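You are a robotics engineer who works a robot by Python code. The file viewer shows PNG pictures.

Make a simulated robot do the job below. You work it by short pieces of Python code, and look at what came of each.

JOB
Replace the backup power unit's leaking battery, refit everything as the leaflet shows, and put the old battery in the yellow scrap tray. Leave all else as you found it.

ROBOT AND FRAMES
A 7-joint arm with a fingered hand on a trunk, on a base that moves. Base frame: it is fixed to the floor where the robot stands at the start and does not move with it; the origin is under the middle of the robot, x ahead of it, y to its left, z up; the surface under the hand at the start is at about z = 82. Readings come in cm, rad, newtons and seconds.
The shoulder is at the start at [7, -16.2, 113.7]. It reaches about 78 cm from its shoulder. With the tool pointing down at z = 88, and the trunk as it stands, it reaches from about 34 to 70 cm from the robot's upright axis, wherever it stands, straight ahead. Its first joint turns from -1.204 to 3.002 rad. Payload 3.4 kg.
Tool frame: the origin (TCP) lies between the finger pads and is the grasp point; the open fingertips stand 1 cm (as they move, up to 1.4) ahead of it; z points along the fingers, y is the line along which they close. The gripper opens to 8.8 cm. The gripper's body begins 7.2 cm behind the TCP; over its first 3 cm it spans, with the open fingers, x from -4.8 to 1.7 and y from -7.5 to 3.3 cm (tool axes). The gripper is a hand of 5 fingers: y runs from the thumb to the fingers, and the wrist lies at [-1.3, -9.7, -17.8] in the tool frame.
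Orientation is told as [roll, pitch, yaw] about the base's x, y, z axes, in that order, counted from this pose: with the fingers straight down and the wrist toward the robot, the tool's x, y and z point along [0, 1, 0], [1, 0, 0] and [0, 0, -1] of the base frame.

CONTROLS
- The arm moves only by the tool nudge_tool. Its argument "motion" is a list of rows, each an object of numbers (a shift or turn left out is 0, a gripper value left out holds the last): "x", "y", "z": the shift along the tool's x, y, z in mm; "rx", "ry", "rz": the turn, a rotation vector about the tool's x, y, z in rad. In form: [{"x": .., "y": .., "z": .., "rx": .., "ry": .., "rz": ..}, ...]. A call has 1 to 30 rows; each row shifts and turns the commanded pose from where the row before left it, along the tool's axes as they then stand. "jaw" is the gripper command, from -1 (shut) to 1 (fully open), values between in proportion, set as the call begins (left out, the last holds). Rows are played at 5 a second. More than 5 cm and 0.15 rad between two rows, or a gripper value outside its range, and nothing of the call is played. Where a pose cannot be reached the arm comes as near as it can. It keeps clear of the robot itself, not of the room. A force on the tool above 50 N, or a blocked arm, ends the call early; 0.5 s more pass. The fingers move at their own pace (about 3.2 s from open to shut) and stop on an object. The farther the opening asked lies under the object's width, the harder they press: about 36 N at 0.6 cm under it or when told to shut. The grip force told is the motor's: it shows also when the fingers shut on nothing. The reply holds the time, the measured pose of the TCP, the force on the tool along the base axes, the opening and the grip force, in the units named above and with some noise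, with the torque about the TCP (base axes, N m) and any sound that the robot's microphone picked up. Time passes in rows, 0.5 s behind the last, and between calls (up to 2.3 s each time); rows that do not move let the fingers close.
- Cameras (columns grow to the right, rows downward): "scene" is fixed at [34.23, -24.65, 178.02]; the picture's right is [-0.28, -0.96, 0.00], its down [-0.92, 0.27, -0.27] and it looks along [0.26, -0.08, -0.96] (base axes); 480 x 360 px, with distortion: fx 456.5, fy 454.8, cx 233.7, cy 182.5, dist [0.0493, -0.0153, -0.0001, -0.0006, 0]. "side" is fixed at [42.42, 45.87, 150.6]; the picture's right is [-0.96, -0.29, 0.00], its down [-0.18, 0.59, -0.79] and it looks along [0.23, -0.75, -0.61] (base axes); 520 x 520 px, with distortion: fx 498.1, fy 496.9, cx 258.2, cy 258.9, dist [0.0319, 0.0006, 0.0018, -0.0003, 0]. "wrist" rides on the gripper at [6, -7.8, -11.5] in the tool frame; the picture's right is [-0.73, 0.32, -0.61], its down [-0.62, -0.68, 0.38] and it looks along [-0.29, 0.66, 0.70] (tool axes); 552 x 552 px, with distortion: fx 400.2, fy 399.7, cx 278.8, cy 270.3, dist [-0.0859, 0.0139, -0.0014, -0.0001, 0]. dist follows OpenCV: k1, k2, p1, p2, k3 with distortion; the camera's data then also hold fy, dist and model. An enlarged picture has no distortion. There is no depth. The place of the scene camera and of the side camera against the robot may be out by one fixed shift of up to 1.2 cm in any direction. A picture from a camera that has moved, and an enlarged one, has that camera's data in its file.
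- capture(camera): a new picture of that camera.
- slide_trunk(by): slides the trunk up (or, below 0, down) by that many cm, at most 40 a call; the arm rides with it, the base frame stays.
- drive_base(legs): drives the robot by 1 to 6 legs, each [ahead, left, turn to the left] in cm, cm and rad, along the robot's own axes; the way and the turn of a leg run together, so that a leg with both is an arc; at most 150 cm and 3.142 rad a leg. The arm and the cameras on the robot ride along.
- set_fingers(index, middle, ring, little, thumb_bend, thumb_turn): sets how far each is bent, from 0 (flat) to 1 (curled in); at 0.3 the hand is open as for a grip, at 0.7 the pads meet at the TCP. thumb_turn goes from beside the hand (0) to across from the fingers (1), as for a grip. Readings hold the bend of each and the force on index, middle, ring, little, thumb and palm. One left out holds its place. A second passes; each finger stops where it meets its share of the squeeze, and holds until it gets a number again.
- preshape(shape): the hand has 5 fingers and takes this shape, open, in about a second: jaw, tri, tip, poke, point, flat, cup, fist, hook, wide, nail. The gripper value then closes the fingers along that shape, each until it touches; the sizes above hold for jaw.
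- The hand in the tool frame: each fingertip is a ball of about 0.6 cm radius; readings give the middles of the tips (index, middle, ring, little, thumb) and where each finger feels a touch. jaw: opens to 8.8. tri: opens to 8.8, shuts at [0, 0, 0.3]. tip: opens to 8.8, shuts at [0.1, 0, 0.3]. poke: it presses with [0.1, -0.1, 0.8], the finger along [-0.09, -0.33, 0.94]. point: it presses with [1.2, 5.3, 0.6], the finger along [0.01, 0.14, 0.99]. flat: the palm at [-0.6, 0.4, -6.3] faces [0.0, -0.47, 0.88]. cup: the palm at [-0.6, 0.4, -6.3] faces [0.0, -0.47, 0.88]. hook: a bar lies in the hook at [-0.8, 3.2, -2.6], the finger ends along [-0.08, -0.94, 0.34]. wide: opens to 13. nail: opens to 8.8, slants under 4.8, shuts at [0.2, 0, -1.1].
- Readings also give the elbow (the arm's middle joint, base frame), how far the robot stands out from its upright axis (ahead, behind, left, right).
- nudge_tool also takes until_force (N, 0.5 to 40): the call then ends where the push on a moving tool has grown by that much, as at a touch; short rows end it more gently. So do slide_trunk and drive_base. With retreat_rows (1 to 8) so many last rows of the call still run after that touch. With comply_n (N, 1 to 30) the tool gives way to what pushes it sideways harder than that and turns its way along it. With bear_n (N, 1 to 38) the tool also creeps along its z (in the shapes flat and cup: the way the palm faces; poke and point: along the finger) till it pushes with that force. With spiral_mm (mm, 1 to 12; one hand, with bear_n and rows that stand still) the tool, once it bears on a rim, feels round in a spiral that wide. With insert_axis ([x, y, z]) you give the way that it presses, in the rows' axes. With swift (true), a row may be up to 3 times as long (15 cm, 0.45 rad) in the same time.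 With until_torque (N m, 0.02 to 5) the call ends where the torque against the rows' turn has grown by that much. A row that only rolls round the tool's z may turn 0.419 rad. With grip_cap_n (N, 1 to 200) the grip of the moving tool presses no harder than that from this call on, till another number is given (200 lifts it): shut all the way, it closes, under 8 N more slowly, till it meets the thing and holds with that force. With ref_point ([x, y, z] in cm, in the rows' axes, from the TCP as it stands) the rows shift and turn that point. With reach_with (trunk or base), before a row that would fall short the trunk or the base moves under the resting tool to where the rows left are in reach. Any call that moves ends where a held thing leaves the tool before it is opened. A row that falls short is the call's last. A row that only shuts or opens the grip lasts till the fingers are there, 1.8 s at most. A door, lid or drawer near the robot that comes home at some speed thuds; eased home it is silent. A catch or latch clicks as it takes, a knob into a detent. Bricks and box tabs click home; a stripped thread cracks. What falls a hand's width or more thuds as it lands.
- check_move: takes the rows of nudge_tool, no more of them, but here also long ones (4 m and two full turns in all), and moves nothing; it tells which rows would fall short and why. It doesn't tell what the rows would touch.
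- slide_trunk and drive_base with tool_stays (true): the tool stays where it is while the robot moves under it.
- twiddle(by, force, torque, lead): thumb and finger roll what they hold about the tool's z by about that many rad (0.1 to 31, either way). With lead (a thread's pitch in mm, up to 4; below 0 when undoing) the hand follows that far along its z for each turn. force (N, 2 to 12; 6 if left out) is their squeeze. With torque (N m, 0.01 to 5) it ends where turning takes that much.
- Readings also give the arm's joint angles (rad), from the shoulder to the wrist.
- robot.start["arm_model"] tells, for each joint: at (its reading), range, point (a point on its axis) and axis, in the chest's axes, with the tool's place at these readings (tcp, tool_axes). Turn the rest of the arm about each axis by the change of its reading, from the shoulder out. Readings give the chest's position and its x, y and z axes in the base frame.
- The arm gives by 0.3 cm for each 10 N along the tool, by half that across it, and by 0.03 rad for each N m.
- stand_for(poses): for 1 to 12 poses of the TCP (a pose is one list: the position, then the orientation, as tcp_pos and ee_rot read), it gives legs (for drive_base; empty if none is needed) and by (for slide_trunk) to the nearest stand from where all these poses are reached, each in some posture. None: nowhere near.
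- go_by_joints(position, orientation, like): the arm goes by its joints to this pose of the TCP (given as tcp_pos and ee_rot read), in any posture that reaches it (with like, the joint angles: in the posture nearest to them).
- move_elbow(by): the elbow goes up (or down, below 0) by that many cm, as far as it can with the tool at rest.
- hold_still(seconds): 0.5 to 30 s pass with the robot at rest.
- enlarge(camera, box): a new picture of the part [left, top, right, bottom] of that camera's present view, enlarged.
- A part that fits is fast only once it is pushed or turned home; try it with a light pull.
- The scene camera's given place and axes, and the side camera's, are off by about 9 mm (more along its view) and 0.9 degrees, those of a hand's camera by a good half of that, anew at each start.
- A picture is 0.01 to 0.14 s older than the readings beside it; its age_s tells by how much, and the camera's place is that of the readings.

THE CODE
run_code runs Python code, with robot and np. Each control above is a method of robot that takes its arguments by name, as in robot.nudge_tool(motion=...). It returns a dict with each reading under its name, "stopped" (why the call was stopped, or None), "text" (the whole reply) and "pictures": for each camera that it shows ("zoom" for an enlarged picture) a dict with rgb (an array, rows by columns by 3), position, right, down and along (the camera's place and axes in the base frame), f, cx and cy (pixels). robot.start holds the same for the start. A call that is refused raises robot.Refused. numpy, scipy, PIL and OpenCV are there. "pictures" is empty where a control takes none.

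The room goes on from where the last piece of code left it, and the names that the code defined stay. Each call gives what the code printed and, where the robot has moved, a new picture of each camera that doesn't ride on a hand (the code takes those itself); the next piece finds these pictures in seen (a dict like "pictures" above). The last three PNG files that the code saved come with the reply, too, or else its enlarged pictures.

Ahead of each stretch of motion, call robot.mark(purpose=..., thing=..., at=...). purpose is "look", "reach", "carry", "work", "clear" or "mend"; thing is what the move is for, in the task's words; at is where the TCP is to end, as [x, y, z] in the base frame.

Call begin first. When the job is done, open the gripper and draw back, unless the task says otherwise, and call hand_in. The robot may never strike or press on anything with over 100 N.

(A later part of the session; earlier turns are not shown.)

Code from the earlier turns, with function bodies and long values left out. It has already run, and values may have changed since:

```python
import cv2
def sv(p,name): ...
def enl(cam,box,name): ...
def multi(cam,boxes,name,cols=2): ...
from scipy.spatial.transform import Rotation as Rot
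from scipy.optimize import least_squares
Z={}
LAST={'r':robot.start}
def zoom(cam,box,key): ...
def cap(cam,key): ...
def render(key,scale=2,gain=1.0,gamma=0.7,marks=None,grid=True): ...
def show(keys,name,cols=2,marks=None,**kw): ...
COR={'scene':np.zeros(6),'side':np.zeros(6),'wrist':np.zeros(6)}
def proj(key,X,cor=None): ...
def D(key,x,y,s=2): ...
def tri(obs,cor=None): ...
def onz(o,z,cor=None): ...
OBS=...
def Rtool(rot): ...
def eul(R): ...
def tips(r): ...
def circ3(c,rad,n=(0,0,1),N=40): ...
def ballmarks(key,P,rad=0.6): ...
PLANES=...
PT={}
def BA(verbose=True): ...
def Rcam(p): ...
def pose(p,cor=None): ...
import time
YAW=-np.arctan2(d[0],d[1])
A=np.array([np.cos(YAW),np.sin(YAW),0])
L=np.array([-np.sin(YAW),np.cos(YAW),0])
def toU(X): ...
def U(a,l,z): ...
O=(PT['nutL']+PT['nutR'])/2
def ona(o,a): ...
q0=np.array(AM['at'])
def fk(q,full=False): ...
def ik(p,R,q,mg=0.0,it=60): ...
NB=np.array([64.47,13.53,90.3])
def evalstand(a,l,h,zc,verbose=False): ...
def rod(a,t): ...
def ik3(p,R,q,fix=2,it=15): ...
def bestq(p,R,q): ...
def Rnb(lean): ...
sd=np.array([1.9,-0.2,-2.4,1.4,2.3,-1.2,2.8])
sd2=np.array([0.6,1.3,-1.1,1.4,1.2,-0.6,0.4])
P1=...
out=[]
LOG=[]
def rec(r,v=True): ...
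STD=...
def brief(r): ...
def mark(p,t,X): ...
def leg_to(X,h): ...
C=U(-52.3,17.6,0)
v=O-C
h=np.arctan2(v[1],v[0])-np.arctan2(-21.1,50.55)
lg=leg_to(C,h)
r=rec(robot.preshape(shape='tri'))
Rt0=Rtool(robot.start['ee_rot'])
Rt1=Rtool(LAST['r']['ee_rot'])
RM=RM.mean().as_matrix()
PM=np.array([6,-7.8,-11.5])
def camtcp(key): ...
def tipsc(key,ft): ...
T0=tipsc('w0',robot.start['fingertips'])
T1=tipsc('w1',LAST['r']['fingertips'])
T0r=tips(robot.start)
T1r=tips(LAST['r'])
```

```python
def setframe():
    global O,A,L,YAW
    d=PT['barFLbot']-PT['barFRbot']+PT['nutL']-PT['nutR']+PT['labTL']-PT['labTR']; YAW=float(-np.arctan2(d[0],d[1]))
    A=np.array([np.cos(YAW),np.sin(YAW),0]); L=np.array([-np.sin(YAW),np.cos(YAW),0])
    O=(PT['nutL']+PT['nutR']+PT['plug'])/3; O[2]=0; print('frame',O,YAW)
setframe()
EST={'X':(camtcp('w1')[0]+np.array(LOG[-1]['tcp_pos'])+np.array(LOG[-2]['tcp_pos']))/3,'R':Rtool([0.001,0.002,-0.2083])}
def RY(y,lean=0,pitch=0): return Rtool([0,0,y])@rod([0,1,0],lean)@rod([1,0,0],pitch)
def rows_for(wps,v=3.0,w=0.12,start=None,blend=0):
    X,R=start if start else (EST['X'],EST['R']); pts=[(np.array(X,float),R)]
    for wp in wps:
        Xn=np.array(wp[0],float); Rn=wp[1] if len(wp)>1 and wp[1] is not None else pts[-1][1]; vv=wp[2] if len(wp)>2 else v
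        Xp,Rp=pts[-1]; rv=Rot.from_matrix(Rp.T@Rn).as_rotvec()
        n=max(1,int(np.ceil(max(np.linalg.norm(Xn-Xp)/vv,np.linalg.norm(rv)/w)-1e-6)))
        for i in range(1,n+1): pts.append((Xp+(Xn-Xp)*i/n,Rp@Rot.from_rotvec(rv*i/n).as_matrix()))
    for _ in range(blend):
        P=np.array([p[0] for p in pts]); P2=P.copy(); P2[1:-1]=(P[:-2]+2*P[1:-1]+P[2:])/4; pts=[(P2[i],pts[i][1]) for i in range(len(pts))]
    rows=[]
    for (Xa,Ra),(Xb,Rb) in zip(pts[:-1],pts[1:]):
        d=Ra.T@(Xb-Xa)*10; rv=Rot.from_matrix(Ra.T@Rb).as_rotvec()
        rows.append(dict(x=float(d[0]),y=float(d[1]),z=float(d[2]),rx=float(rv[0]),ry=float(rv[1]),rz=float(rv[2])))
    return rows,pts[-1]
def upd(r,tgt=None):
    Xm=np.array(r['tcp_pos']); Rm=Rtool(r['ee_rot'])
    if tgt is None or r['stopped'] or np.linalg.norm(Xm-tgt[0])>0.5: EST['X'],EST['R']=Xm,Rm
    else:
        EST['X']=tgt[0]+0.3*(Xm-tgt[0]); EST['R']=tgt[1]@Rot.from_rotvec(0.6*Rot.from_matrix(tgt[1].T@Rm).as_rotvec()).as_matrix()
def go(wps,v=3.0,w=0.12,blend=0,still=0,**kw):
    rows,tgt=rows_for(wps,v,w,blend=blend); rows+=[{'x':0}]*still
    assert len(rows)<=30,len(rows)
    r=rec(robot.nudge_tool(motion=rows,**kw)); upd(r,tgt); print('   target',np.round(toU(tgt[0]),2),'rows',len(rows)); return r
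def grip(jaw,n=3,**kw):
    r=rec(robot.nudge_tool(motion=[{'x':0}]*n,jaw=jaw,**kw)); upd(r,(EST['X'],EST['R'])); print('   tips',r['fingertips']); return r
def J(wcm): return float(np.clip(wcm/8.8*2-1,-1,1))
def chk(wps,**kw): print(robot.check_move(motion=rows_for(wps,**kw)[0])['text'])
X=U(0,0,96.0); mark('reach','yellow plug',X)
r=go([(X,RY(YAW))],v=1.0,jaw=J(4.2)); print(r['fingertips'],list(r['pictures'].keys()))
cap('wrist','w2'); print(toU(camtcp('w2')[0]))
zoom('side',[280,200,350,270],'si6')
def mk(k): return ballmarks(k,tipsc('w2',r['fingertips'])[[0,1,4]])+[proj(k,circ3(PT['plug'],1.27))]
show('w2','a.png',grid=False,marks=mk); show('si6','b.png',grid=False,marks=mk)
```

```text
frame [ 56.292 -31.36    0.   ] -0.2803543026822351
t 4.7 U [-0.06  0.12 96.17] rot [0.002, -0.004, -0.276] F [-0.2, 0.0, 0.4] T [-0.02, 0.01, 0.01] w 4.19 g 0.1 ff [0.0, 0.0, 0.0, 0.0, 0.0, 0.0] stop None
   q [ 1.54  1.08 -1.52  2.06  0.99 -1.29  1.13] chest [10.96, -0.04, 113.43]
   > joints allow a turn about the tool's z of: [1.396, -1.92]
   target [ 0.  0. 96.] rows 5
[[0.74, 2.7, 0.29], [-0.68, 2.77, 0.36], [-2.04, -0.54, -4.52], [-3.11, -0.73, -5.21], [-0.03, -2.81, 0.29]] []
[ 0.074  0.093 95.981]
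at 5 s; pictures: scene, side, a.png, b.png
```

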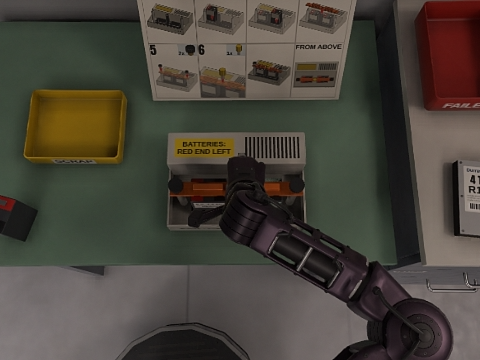

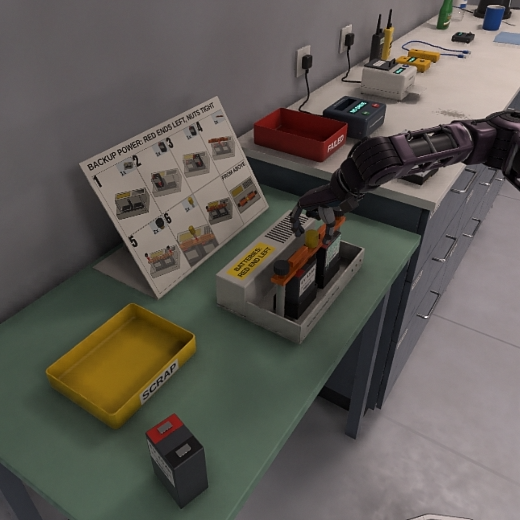

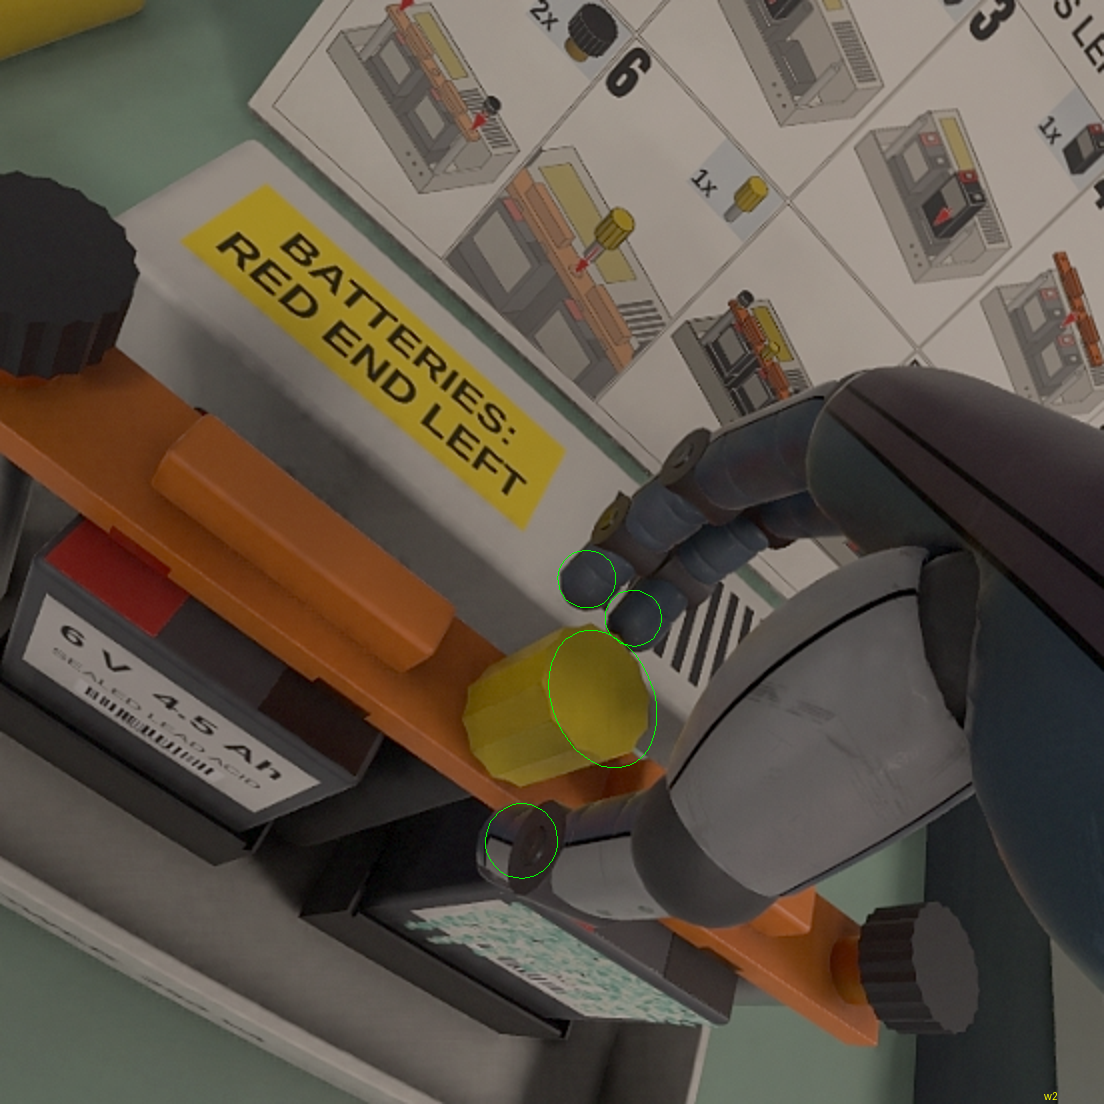

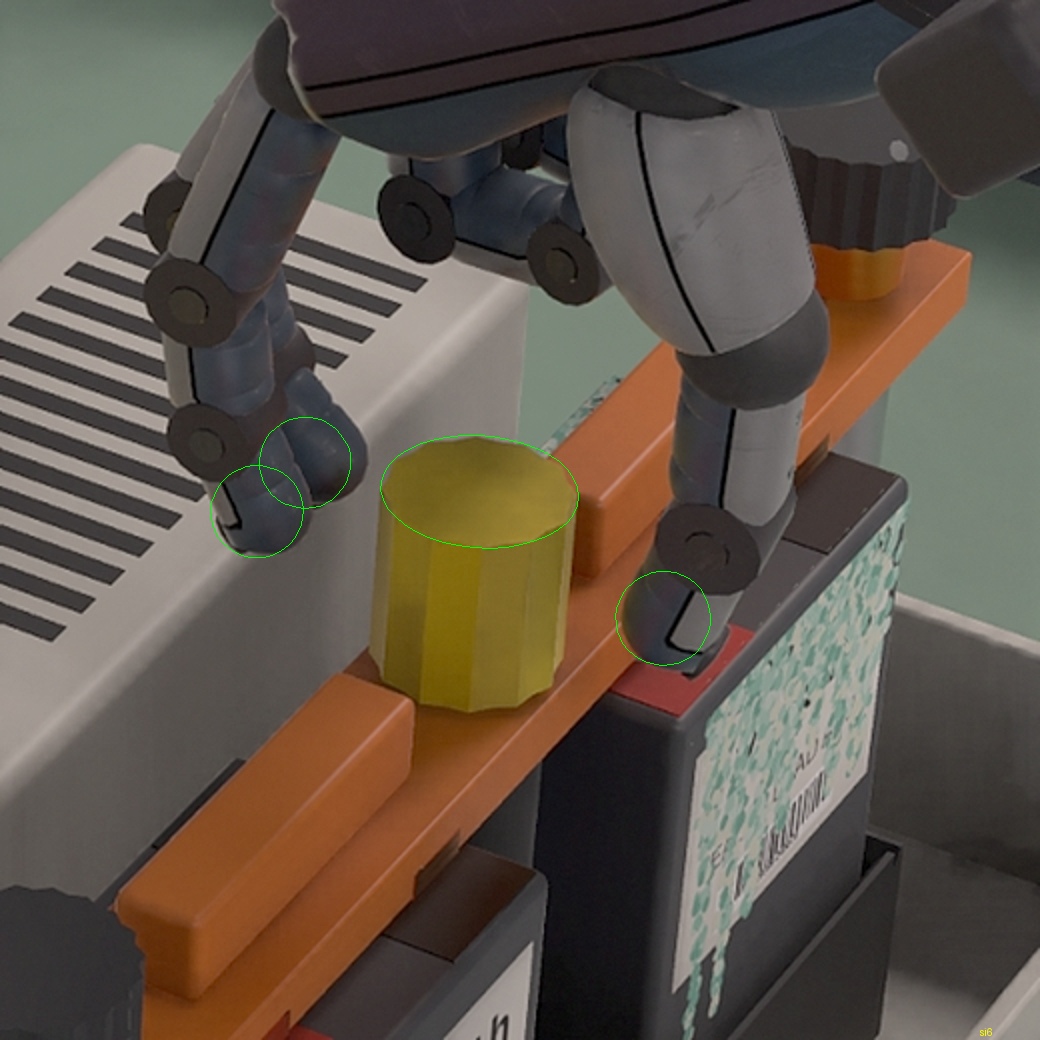

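```python
Z['w2']['ft']=r['fingertips']
mark('work','yellow plug',U(0,0,100.5))
r=grip(-1,n=5,grip_cap_n=22)
cap('wrist','w3'); Z['w3']['ft']=r['fingertips']; print(toU(camtcp('w3')[0])); zoom('wrist',[215,255,375,415],'w3z')
PLUG_TCP=EST['X'].copy()
if r['width']>1.8 and np.linalg.norm(r['force'])<12:
    r=go([(EST['X']+[0,0,4.5],)],v=0.5,until_force=22)
    cap('wrist','w4'); zoom('wrist',[215,255,375,415],'w4z'); zoom('side',[280,190,350,260],'si7')
    show(['w3z','w4z'],'a.png',scale=1.5,grid=False); show('si7','b.png',grid=False); print(r['fingertips'])
```

```text
t 7.0 U [-0.03  0.13 96.16] rot [0.002, -0.004, -0.276] F [-2.3, -0.7, 0.2] T [0.02, -0.06, 0.01] w 1.62 g 21.4 ff [9.2, 7.2, 0.0, 0.0, 19.6, 0.1] stop None
   q [ 1.54  1.08 -1.52  2.06  0.99 -1.29  1.13] chest [10.92, -0.02, 113.51]
   > mean force: [-1.29, 0.05, -0.2]
   > touch: [[0.65, 1.23, 0.27], [-0.64, 0.9, 0.36], -, -, [0.05, -1.16, 0.16]]
   > joints allow a turn about the tool's z of: [1.396, -1.92]
   tips [[0.75, 1.56, 0.36], [-0.87, 1.18, 0.33], [-2.12, -0.64, -5.31], [-3.03, -0.62, -5.74], [-0.1, -1.49, 0.29]]
[-0.108  0.09  95.916]
at 7 s; pictures: scene, side, 072_zoom.png
```

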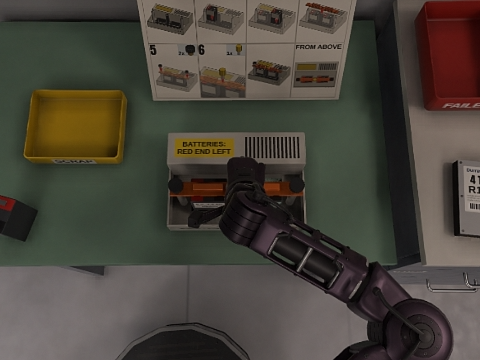

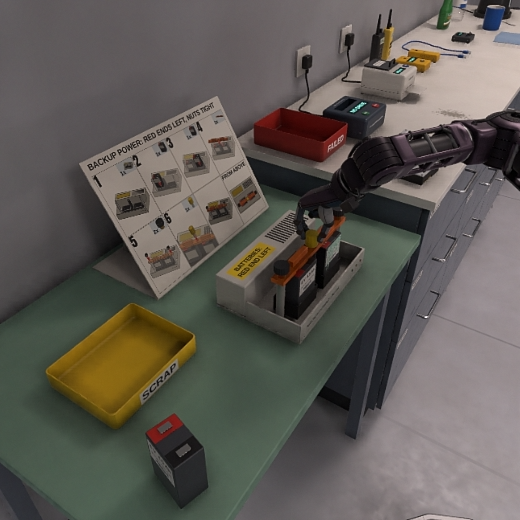

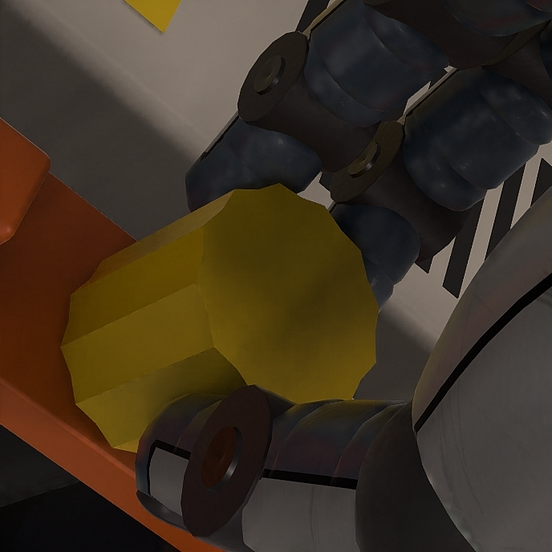

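```python
print([k for k in r.keys() if k not in STD]); TOUCH_PLUG=r['touch']
r=go([(EST['X']+[0,0,4.5],)],v=0.5,until_force=22)
cap('wrist','w4'); zoom('wrist',[215,255,375,415],'w4z'); zoom('side',[280,190,350,260],'si7')
show(['w3z','w4z'],'a.png',scale=1.5,grid=False); show('si7','b.png',grid=False); show('w4','c.png',grid=False); print(r['fingertips'],toU(camtcp('w4')[0]))
```

```text
['stopped', 'text', 'mean force', 'touch', "joints allow a turn about the tool's z of", 'pictures']
t 9.3 U [ -0.05   0.11 100.43] rot [0.002, -0.004, -0.276] F [-0.2, -0.5, -0.3] T [0.0, 0.02, 0.03] w 1.63 g 21.5 ff [10.8, 9.0, 0.0, 0.0, 19.3, 0.0] stop None
   q [ 1.86  1.06 -1.77  2.05  1.14 -1.25  1.14] chest [10.9, 0.01, 113.58]
   > touch: [[0.61, 1.27, 0.36], [-0.56, 1.04, 0.39], -, -, [0.01, -1.11, 0.13]]
   > joints allow a turn about the tool's z of: [1.396, -1.745]
   > heard: pop
   target [ -0.02   0.06 100.58] rows 9
[[0.55, 1.63, 0.36], [-0.99, 1.3, 0.31], [-2.15, -0.44, -5.55], [-3.07, -0.46, -5.99], [-0.1, -1.49, 0.29]] [ -0.023  -0.006 100.338]
at 9 s; pictures: scene, side, a.png, b.png, c.png
```

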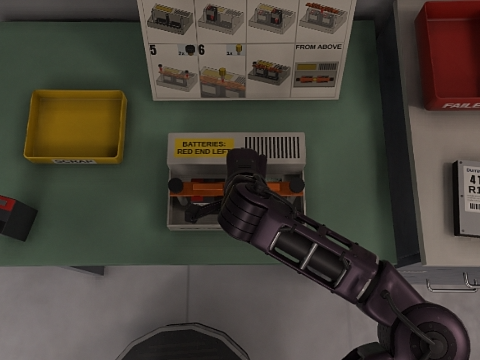

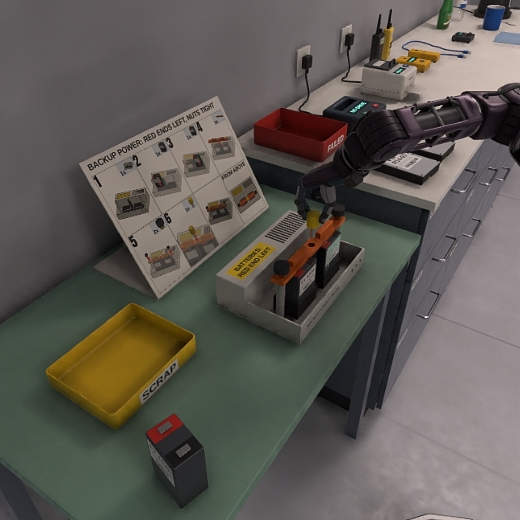

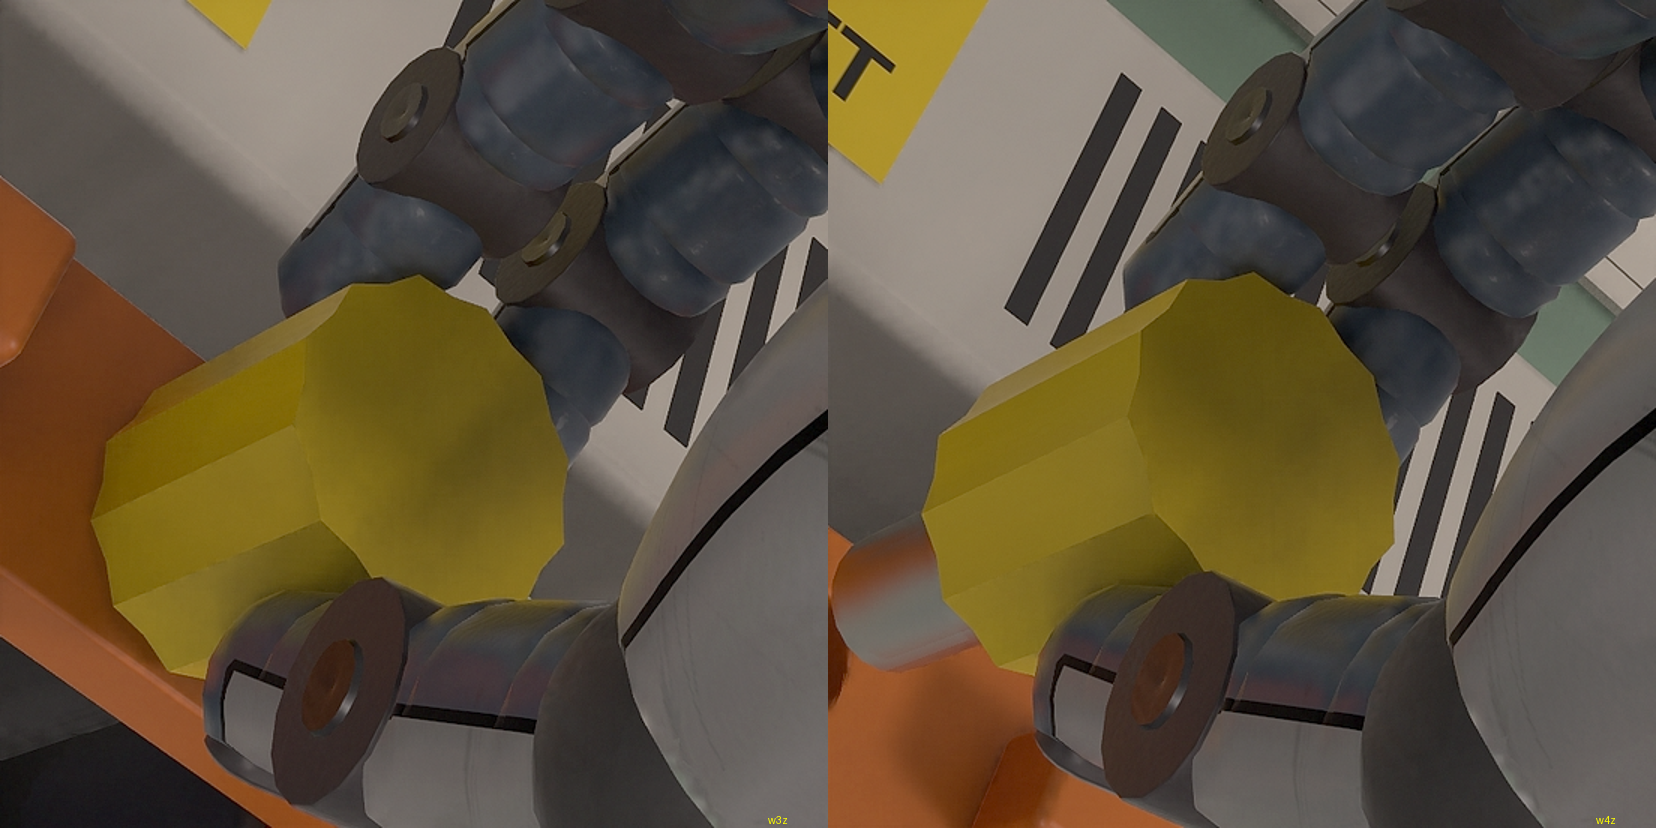

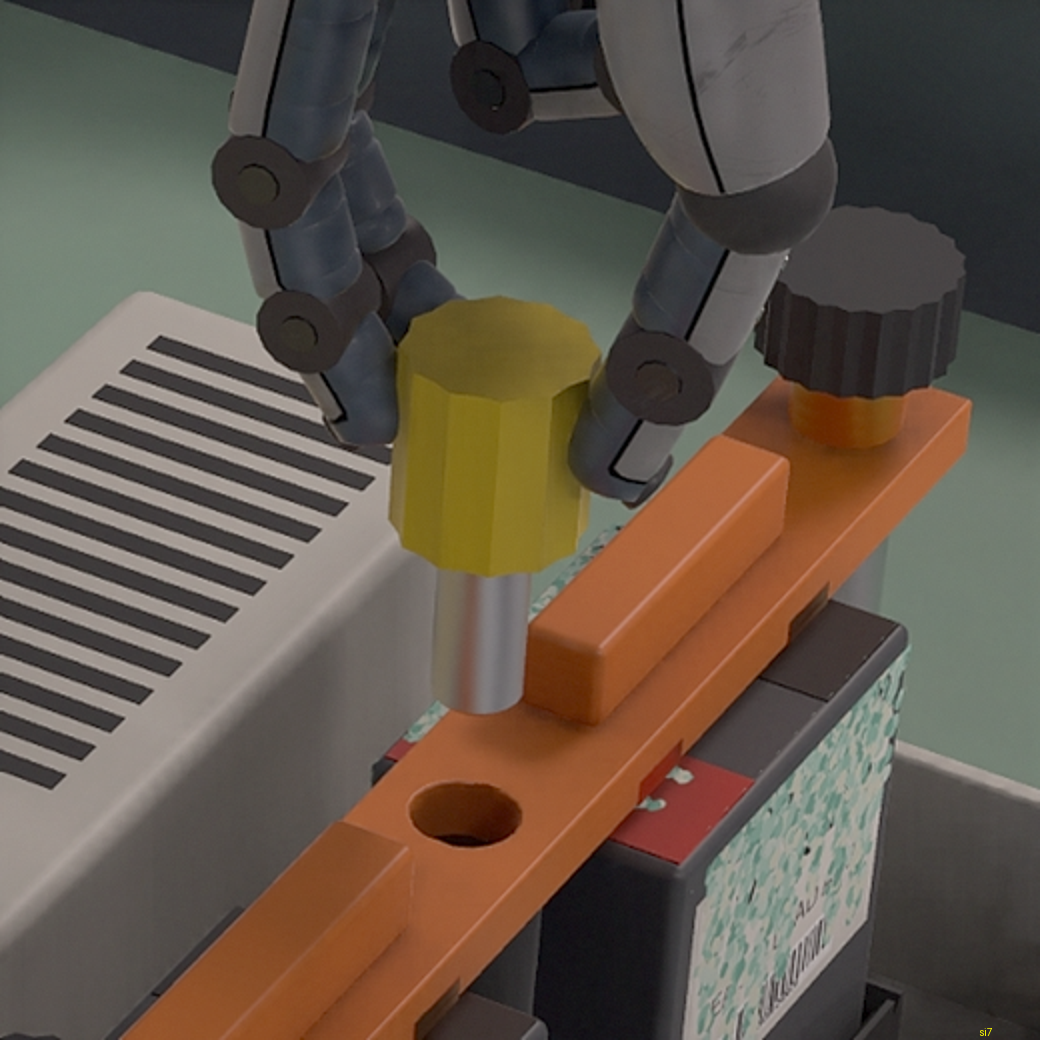

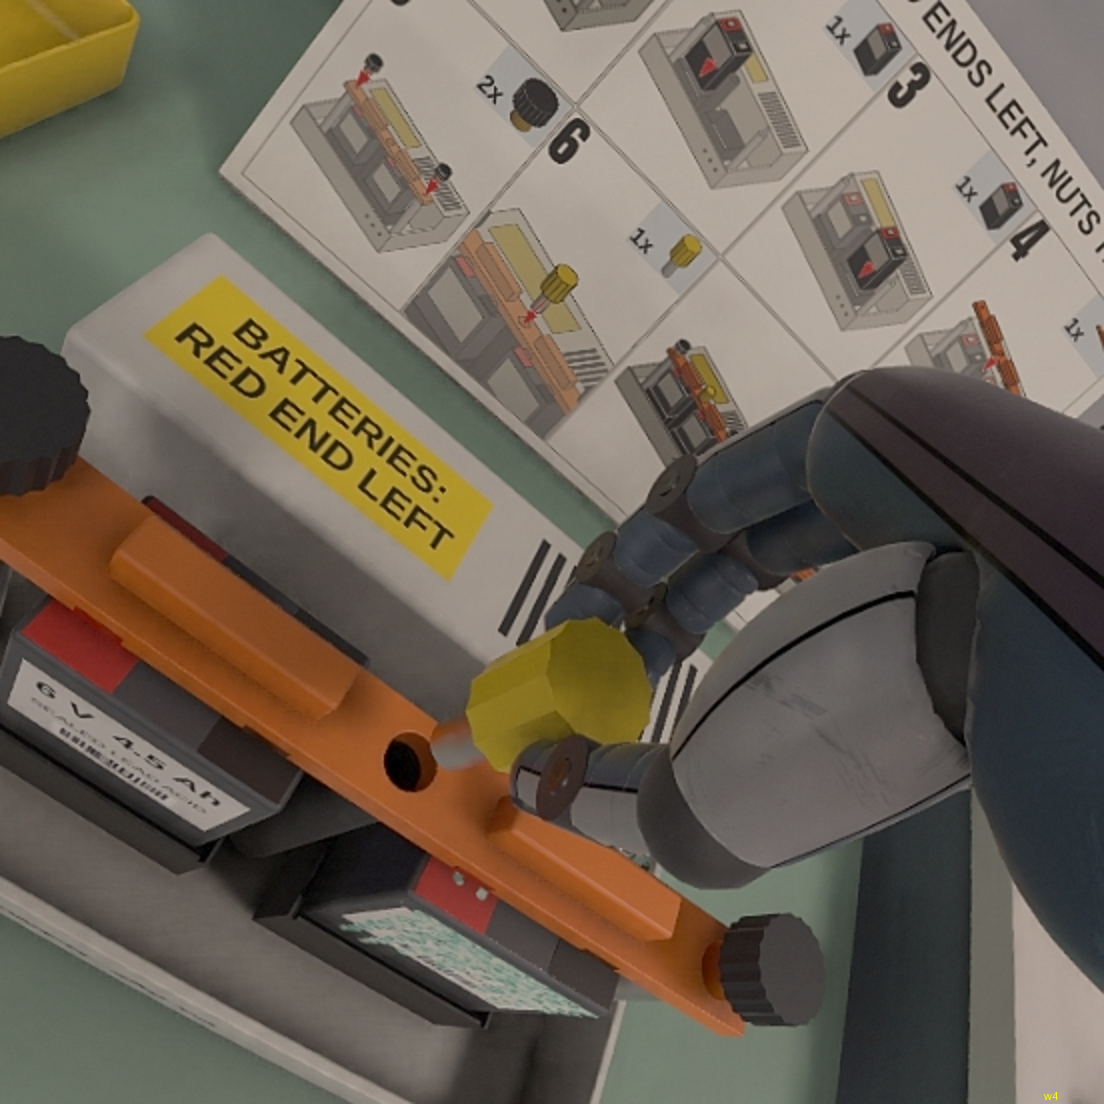

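```python
for k,(x,y) in {'labTL':(266,183),'labBL':(180,241),'labTR':(566,455),'labBR':(524,531),'nutR':(946,967),'barFRtop':(877,1044),'redLFL':(46,558),'redLFR':(153,636),'pockLFRbot':(215,866),'pockRFLbot':(301,915),'leafBLin':(269,106),'leafnutR':(492,104)}.items(): OBS[k].append(D('w2',x,y))
for k,(x,y) in {'labTL':(223,276),'labBL':(144,336),'labTR':(493,504),'labBR':(449,581),'ventTL':(542,538),'ventBL':(498,631),'nutR':(790,969),'barFRtop':(744,1035),'redLFL':(21,634),'redLFR':(110,693),'redRFL':(413,886),'redRFR':(483,934),'pockLFRbot':(175,873),'pockRFLbot':(253,917),'leafBLin':(241,174),'leafnutL':(373,62),'leafnutR':(443,172)}.items(): OBS[k].append(D('w4',x,y))
OBS['nutR'].append(D('si7',866,260)); OBS['barFRtop'].append(D('si7',971,401)); OBS['hole']=[D('si7',466,815),D('w4',410,762)]
OBS['leafX']=[D('w0',838,315),D('w1',619,136),D('w2',639,35),D('w4',579,106),D('sc2',833,178)]
STN={'w0':[0],'w1':[0],'w2':[0],'w4':[0]}
def stn(key,reads):
    Xc,Rc=camtcp(key); Xs=[np.array(q['tcp_pos']) for q in reads]
    return dict(Xc=Xc,Xr=np.mean(Xs,0),R=Rot.from_matrix([Rc]+[Rtool(q['ee_rot']) for q in reads]).mean().as_matrix())
STN={'w0':stn('w0',[robot.start]),'w1':stn('w1',LOG[0:2]),'w2':stn('w2',LOG[2:4]),'w4':stn('w4',LOG[4:5])}
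SOF={'w0':'w0','w0f':'w0','w0t':'w0','w0L':'w0','w0R':'w0','w1':'w1','w2':'w2','w3z':'w2','w4':'w4','w4z':'w4','si3':'w0','si5':'w1','si6':'w2','si7':'w4'}
f0=np.array(robot.start['fingertips']); f1=np.array(LOG[1]['fingertips']); f2=np.array(LOG[2]['fingertips'])
# tool-frame points: (prior position, prior sigma, observations)
TP=[(f0[0],[.05]*3,[D('w0f',228,397,1.5),D('si3',132,517,1.5)]),(f0[1],[.05]*3,[D('w0f',368,530,1.5)]),(f0[2],[.05]*3,[D('w0f',546,633,1.5)]),(f0[4],[.12]*3,[D('w0t',1112-828,465,1.5),D('si3',648,592,1.5)]),
(f1[0],[.05]*3,[D('w1',619,510),D('si5',297,386)]),(f1[1],[.05]*3,[D('w1',661,551)]),(f1[4],[.12]*3,[D('si5',675,479)]),
(f2[0],[.05]*3,[D('w2',587,582),D('si6',266,510)]),(f2[1],[.05]*3,[D('w2',637,623),D('si6',322,458)]),(f2[4],[.1]*3,[D('si6',668,618)]),
(np.array([0.23,0.1,-0.55]),[.05,.05,.3],[D('w4z',1263-828,441,1.5),D('si7',499,348)]),
(np.array([0.23,0.1,4.6]),[.1,.1,1.0],[D('si7',478,688),D('w4',455,743)])]
OBS['plug'].append(D('w3z',431,446,1.5))
MOUNT={'p':PM+RM@COR['wrist'][:3],'R':RM@rod(COR['wrist'][3:],1)}
def pj(p,C,R,X):
    q=(np.atleast_2d(X)-C)@R; x=q[:,0]/q[:,2]; y=q[:,1]/q[:,2]
    if 'dist' in p:
        k1,k2,p1,p2,k3=p['dist']; r2=x*x+y*y; s=1+k1*r2+k2*r2**2+k3*r2**3
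        x,y=x*s+2*p1*x*y+p2*(r2+2*x*x), y*s+p1*(r2+2*y*y)+2*p2*x*y
    return np.c_[p['f']*x+p['cx'],p.get('fy',p['f'])*y+p['cy']],q[:,2]
def BA2(verbose=True):
    names=[k for k in OBS if len(OBS[k])>=2]; idx={k:i for i,k in enumerate(names)}; sn=list(STN); ns=len(sn); nt=len(TP)
    off=np.mean([STN[s]['Xr']-STN[s]['Xc'] for s in sn],0); print('off',off)
    x0=np.r_[COR['scene'],COR['side'],COR['wrist'],np.zeros(6*ns),np.concatenate([t[0] for t in TP]),np.concatenate([PT[k] if k in PT else tri(OBS[k])[0] for k in names])]
    def un(x):
        cor={'scene':x[:6],'side':x[6:12],'wrist':x[12:18]}; S=x[18:18+6*ns].reshape(-1,6); T=x[18+6*ns:18+6*ns+3*nt].reshape(-1,3); P=x[18+6*ns+3*nt:].reshape(-1,3)
        tp={s:((STN[s]['Xr']+STN[s]['Xc']+off)/2+S[i,:3],rod(S[i,3:],1)@STN[s]['R']) for i,s in enumerate(sn)}
        mp=PM+RM@cor['wrist'][:3]; mR=RM@rod(cor['wrist'][3:],1); cp={}
        def campose(key):
            if key not in cp:
                if Z[key]['cam']=='wrist': X,R=tp[SOF[key]]; cp[key]=(X+R@mp,R@mR)
                else: cp[key]=pose(Z[key],cor)
            return cp[key]
        return cor,S,T,P,tp,mp,mR,campose
    def er(X,o,campose):
        uv,dep=pj(Z[o[0]],*campose(o[0]),X); return (uv[0]-np.array(o[1:3]))/Z[o[0]]['f']*dep[0]
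    def f(x):
        cor,S,T,P,tp,mp,mR,cp=un(x); r=[]
        for k in names:
            for o in OBS[k]: r+=list(er(P[idx[k]],o,cp)/0.04)
        for i,(p0,sg,ob) in enumerate(TP):
            r+=list((T[i]-p0)/sg)
            for o in ob: X,R=tp[SOF[o[0]]]; r+=list(er(X+R@T[i],o,cp)/0.04)
        for pl in PLANES:
            z=np.array([P[idx[k]][2] for k in pl if k in idx]); r+=list((z-z.mean())/0.03)
        r+=list((P[idx['hole']]-P[idx['plug']])[:2]/0.04)
        r+=list((S[:,:3]/0.07).ravel())+list((S[:,3:]/0.002).ravel())
        for c,(st,sr) in {'scene':(1.0,0.012),'side':(1.0,0.012),'wrist':(0.4,0.007)}.items(): r+=list(cor[c][:3]/st)+list(cor[c][3:]/sr)
        return np.array(r)
    s=least_squares(f,x0,loss='soft_l1',x_scale='jac',max_nfev=15)
    cor,S,T,P,tp,mp,mR,cp=un(s.x); COR.update(cor); MOUNT.update(p=mp,R=mR)
    for k in names:
        PT[k]=P[idx[k]]
    setframe()
    if verbose:
        for k in names: print(k,toU(PT[k]),[round(float(np.linalg.norm(er(PT[k],o,cp))),2) for o in OBS[k]])
    print('S',S); print('T',T-np.array([t[0] for t in TP])); print(COR,mp)
    for s_ in sn: STN[s_]['X']=tp[s_][0]; STN[s_]['Rt']=tp[s_][1]; print(s_,toU(tp[s_][0]))
t=time.time(); BA2(); print(time.time()-t)
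```

```text
off [-0.02   0.109  0.137]
frame [ 56.299 -31.02    0.   ] -0.28004206327743664
labTL [11.374 12.466 90.62 ] [0.03, 0.07, 0.02, 0.01, 0.05, 0.03]
labTR [11.366  0.579 90.605] [0.05, 0.03, 0.02, 0.13, 0.06]
labBL [ 7.499 12.486 90.6  ] [0.03, 0.01, 0.04, 0.01, 0.03]
labBR [ 7.512  0.569 90.599] [0.04, 0.03, 0.04, 0.02, 0.01]
ventTL [11.718 -1.7   90.592] [0.07, 0.02, 0.02, 0.02]
ventBL [ 7.168 -1.754 90.585] [0.02, 0.05, 0.02, 0.02]
ventTR [ 11.737 -12.608  90.593] [0.01, 0.01]
ventBR [  7.177 -12.627  90.602] [0.0, 0.01]
caseFLtop [-5.739 13.939 87.237] [0.05, 0.02, 0.08]
caseFLbot [-5.989 13.95  82.44 ] [0.07, 0.05, 0.06]
ledG [-6.036 -7.937 85.081] [0.01, 0.02, 0.02]
ledY [-6.043 -9.942 85.08 ] [0.0, 0.0]
ledR [ -6.038 -11.939  85.081] [0.01, 0.01]
nutL [ 0.002 11.171 96.688] [0.04, 0.02, 0.03]
nutR [ -0.007 -11.187  96.687] [0.03, 0.05, 0.01, 0.02, 0.05, 0.02]
barFLbot [-1.289 12.564 93.264] [0.02, 0.02, 0.02]
barFRbot [ -1.272 -12.563  93.269] [0.01, 0.01]
pockRFLbot [-2.698 -1.408 83.071] [0.01, 0.04, 0.01, 0.03, 0.03]
pockLFRbot [-2.747  1.488 83.079] [0.02, 0.03, 0.08, 0.03, 0.02, 0.07]
pockLFLbot [-2.729  9.14  83.059] [0.02, 0.02]
pockRFRbot [-2.711 -9.119 83.056] [0.05, 0.05]
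redRFL [-2.176 -1.908 93.   ] [0.01, 0.03, 0.03, 0.07]
redRFR [-2.188 -4.15  92.98 ] [0.02, 0.04, 0.02]
redLFL [-2.223  8.608 92.982] [0.06, 0.02, 0.02, 0.01, 0.04]
redLFR [-2.21   6.44  92.996] [0.04, 0.02, 0.0, 0.02, 0.02]
scrapTL [ 8.76  39.357 85.399] [0.03, 0.02, 0.02]
scrapTR [ 8.672 30.355 85.392] [0.07, 0.04, 0.04]
scrapBR [ 8.691 30.411 82.836] [0.04, 0.03, 0.02]
leafBLin [24.069 18.056 83.274] [0.25, 0.03, 0.07, 0.07, 0.1, 0.05]
leaf5TL [30.663 17.968 94.533] [0.04, 0.04, 0.02]
leafnutL [28.12  16.281 90.252] [0.02, 0.04, 0.03, 0.02, 0.04]
leafnutR [27.415 10.769 89.012] [0.02, 0.01, 0.03, 0.03, 0.04, 0.03]
nbRedBack [-1.771 42.178 92.135] [0.03, 0.03]
nbRedIn [-3.876 42.839 92.091] [0.01, 0.01]
nbBotFR [-8.326 44.038 82.393] [0.12, 0.06]
barFLtop [-1.265 12.547 94.108] [0.02, 0.01, 0.02]
barFRtop [ -1.237 -12.567  94.104] [0.01, 0.03, 0.08, 0.02, 0.03, 0.05]
plug [ 0.006  0.016 96.865] [0.02, 0.09, 0.04, 0.06]
hole [-0.006  0.017 94.08 ] [0.01, 0.01]
leafX [30.548  7.991 94.735] [0.16, 0.12, 0.06, 0.03, 0.06]
S [[ 0.025 -0.027  0.004 -0.    -0.001  0.   ]
 [ 0.041  0.043 -0.016  0.001 -0.     0.   ]
 [-0.02  -0.017 -0.022 -0.001 -0.001 -0.   ]
 [-0.063  0.011  0.039  0.     0.001  0.   ]]
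T [[-0.001  0.008  0.001]
 [-0.009  0.034 -0.056]
 [ 0.015  0.049 -0.037]
 [ 0.019 -0.014  0.095]
 [ 0.106 -0.007  0.016]
 [-0.014 -0.037  0.028]
 [ 0.042 -0.015  0.074]
 [-0.002 -0.011  0.012]
 [-0.051 -0.046 -0.014]
 [ 0.033  0.065  0.011]
 [-0.016  0.005 -0.145]
 [-0.028 -0.039 -0.192]]
{'scene': array([ 0.588, -0.776,  0.792, -0.007, -0.013,  0.   ]), 'side': array([-0.973, -0.378,  0.345, -0.001,  0.002, -0.001]), 'wrist': array([-0.421, -0.053,  0.098,  0.007, -0.007,  0.005])} [  6.311  -7.835 -11.196]
w0 [ -8.161   7.823 100.663]
w1 [ -0.288  -0.032 100.681]
w2 [ 0.064 -0.193 96.12 ]
w4 [ -0.04   -0.234 100.492]
11.334445476531982
at 9 s; pictures: none, as the robot has not moved
```

```python
OFF=np.array([-0.02,0.11,0.14])
def fuse(key,w=0.35):
    Xc,Rc=camtcp(key); EST['X']=EST['X']+w*(Xc+OFF-EST['X']); print('   camtcp',np.round(toU(Xc+OFF),2),'est',np.round(toU(EST['X']),2))
EST['X']=STN['w4']['X'].copy()
PARKP=(0,28); YP=YAW+0.35
wps=[(U(-1.5,3,102.3),RY(YAW+0.04)),(U(-2,15,102.3),RY(YAW+0.18)),(U(-0.5,25,96),RY(YP-0.03)),(U(*PARKP,91),RY(YP)),(U(*PARKP,87.7),RY(YP),1.5)]
chk(wps,blend=1)
mark('carry','yellow plug',U(*PARKP,86.8))
r=go(wps,v=3.5,blend=1)
cap('wrist','w5'); fuse('w5'); zoom('wrist',[195,265,355,425],'w5z')
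def zoomat(cam,X,size,key):
    k0={'scene':'sc0','side':'si0'}[cam]; u,v=proj(k0,np.array(X)); h=size*(0.75 if cam=='scene' else 1); W,H=(480,360) if cam=='scene' else (520,520)
    u=min(max(u,size/2),W-size/2); v=min(max(v,h/2),H-h/2)
    return zoom(cam,[u-size/2,v-h/2,u+size/2,v+h/2],key)
zoomat('side',EST['X']-[0,0,2],70,'si8')
def vert(X,rad,z0,z1): return [circ3([X[0],X[1],z0],rad),circ3([X[0],X[1],z1],rad)]
Xp=EST['X']+EST['R']@[0.22,0.1,-0.7]
def mk(k): return [proj(k,c) for c in vert(Xp,1.25,Xp[2],Xp[2]-2.6)+[circ3(Xp-[0,0,5.1],0.6)]]
show(['w5z','si8'],'a.png',scale=1.5,grid=False,marks=mk)
```

```text
every row is in reach
fingertips at the last pose, as now bent (base frame): [[65.7, -3.4, 87.4], [65.5, -5.0, 87.4], [63.8, -6.3, 93.2], [63.9, -7.3, 93.6], [62.7, -4.3, 87.5]]
t 12.8 U [ 0.1  28.11 87.59] rot [0.002, 0.004, 0.067] F [0.0, 0.4, 0.5] T [0.03, -0.01, -0.01] w 1.51 g 21.8 ff [13.5, 9.6, 0.0, 0.1, 19.3, 0.1] stop None
   q [ 1.63  0.24 -1.94  1.68  0.9  -1.04  1.46] chest [11.05, 0.08, 113.73]
   > touch: [[0.78, 1.28, 0.37], [-0.4, 0.9, 0.5], -, -, [0.33, -1.12, 0.17]]
   > joints allow a turn about the tool's z of: [1.396, -0.698]
   target [-0.  28.  87.7] rows 15
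   camtcp [ 0.1  28.15 87.68] est [ 0.05 28.08 87.67]
at 13 s; pictures: scene, side, a.png
```

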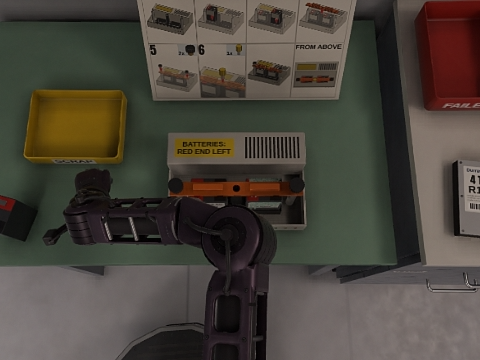

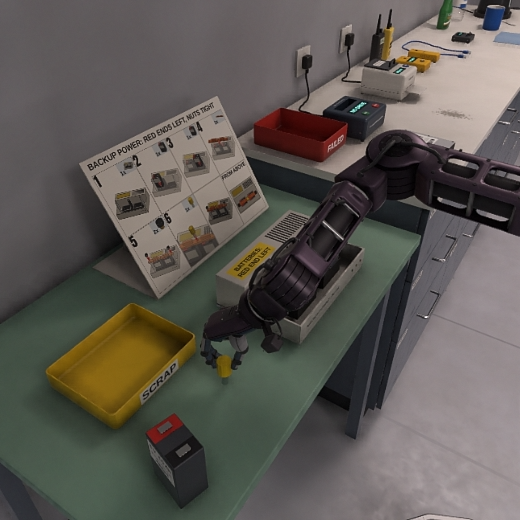

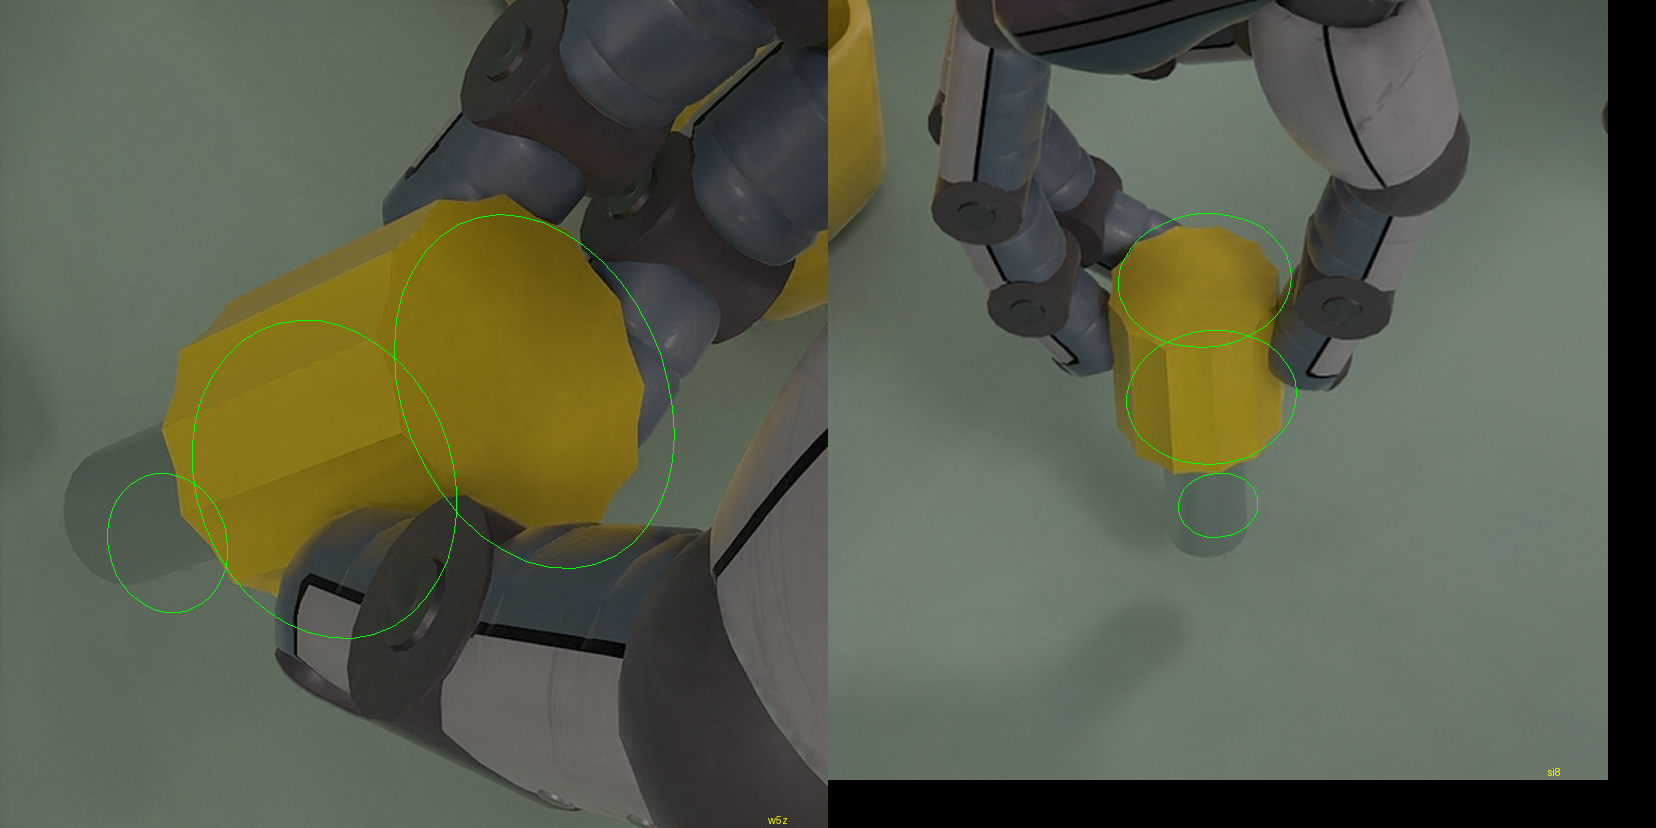

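```python
def pose(p,cor=None):
    if 'tool' in p:
        X,R=p['tool']; return X+R@MOUNT['p'],R@MOUNT['R']
    c=(cor or COR)[p['cam']]; R=Rcam(p)
    return np.array(p['position'])+R@c[:3], R@cv2.Rodrigues(np.array(c[3:],float))[0]
def wz(box,key):
    p=zoom('wrist',box,key); p['tool']=(EST['X'].copy(),EST['R'].copy()); return p
def wc(key,w=0.35):
    p=cap('wrist',key); fuse(key,w); p['tool']=(EST['X'].copy(),EST['R'].copy()); return p
r=go([(EST['X']-[0,0,1.5],)],v=0.1,until_force=2.5)
wc('w6'); wz([195,265,355,425],'w6z'); zoomat('side',EST['X']-[0,0,2],70,'si9')
Xp=EST['X']+EST['R']@[0.48,0.1,-0.65]
show(['w6z','si9'],'a.png',scale=1.5,grid=False,marks=mk)
```

```text
t 16.6 U [ 0.19 28.06 86.4 ] rot [0.002, 0.002, 0.067] F [-0.6, 0.3, 1.6] T [-0.01, 0.0, -0.02] w 1.57 g 21.9 ff [15.5, 12.6, 0.1, 0.0, 19.0, 0.0] stop stopped in row 15: the force on the tool changed by as much as was asked; the commanded pose now lies on the row's line, as far along as the tool got
   q [ 1.6   0.23 -1.94  1.67  0.87 -1.03  1.47] chest [11.01, 0.08, 113.73]
   > touch: [[0.49, 1.36, 0.29], [-0.58, 0.97, 0.53], -, -, [0.16, -1.08, 0.26]]
   > joints allow a turn about the tool's z of: [1.396, -0.698]
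   > stopped in row 15: the force on the tool changed by as much as was asked; the commanded pose now lies on the row's line, as far along as the tool got
   target [ 0.05 28.08 86.17] rows 15
   camtcp [ 0.14 27.93 86.46] est [ 0.17 28.01 86.42]
at 17 s; pictures: scene, side, a.png
```

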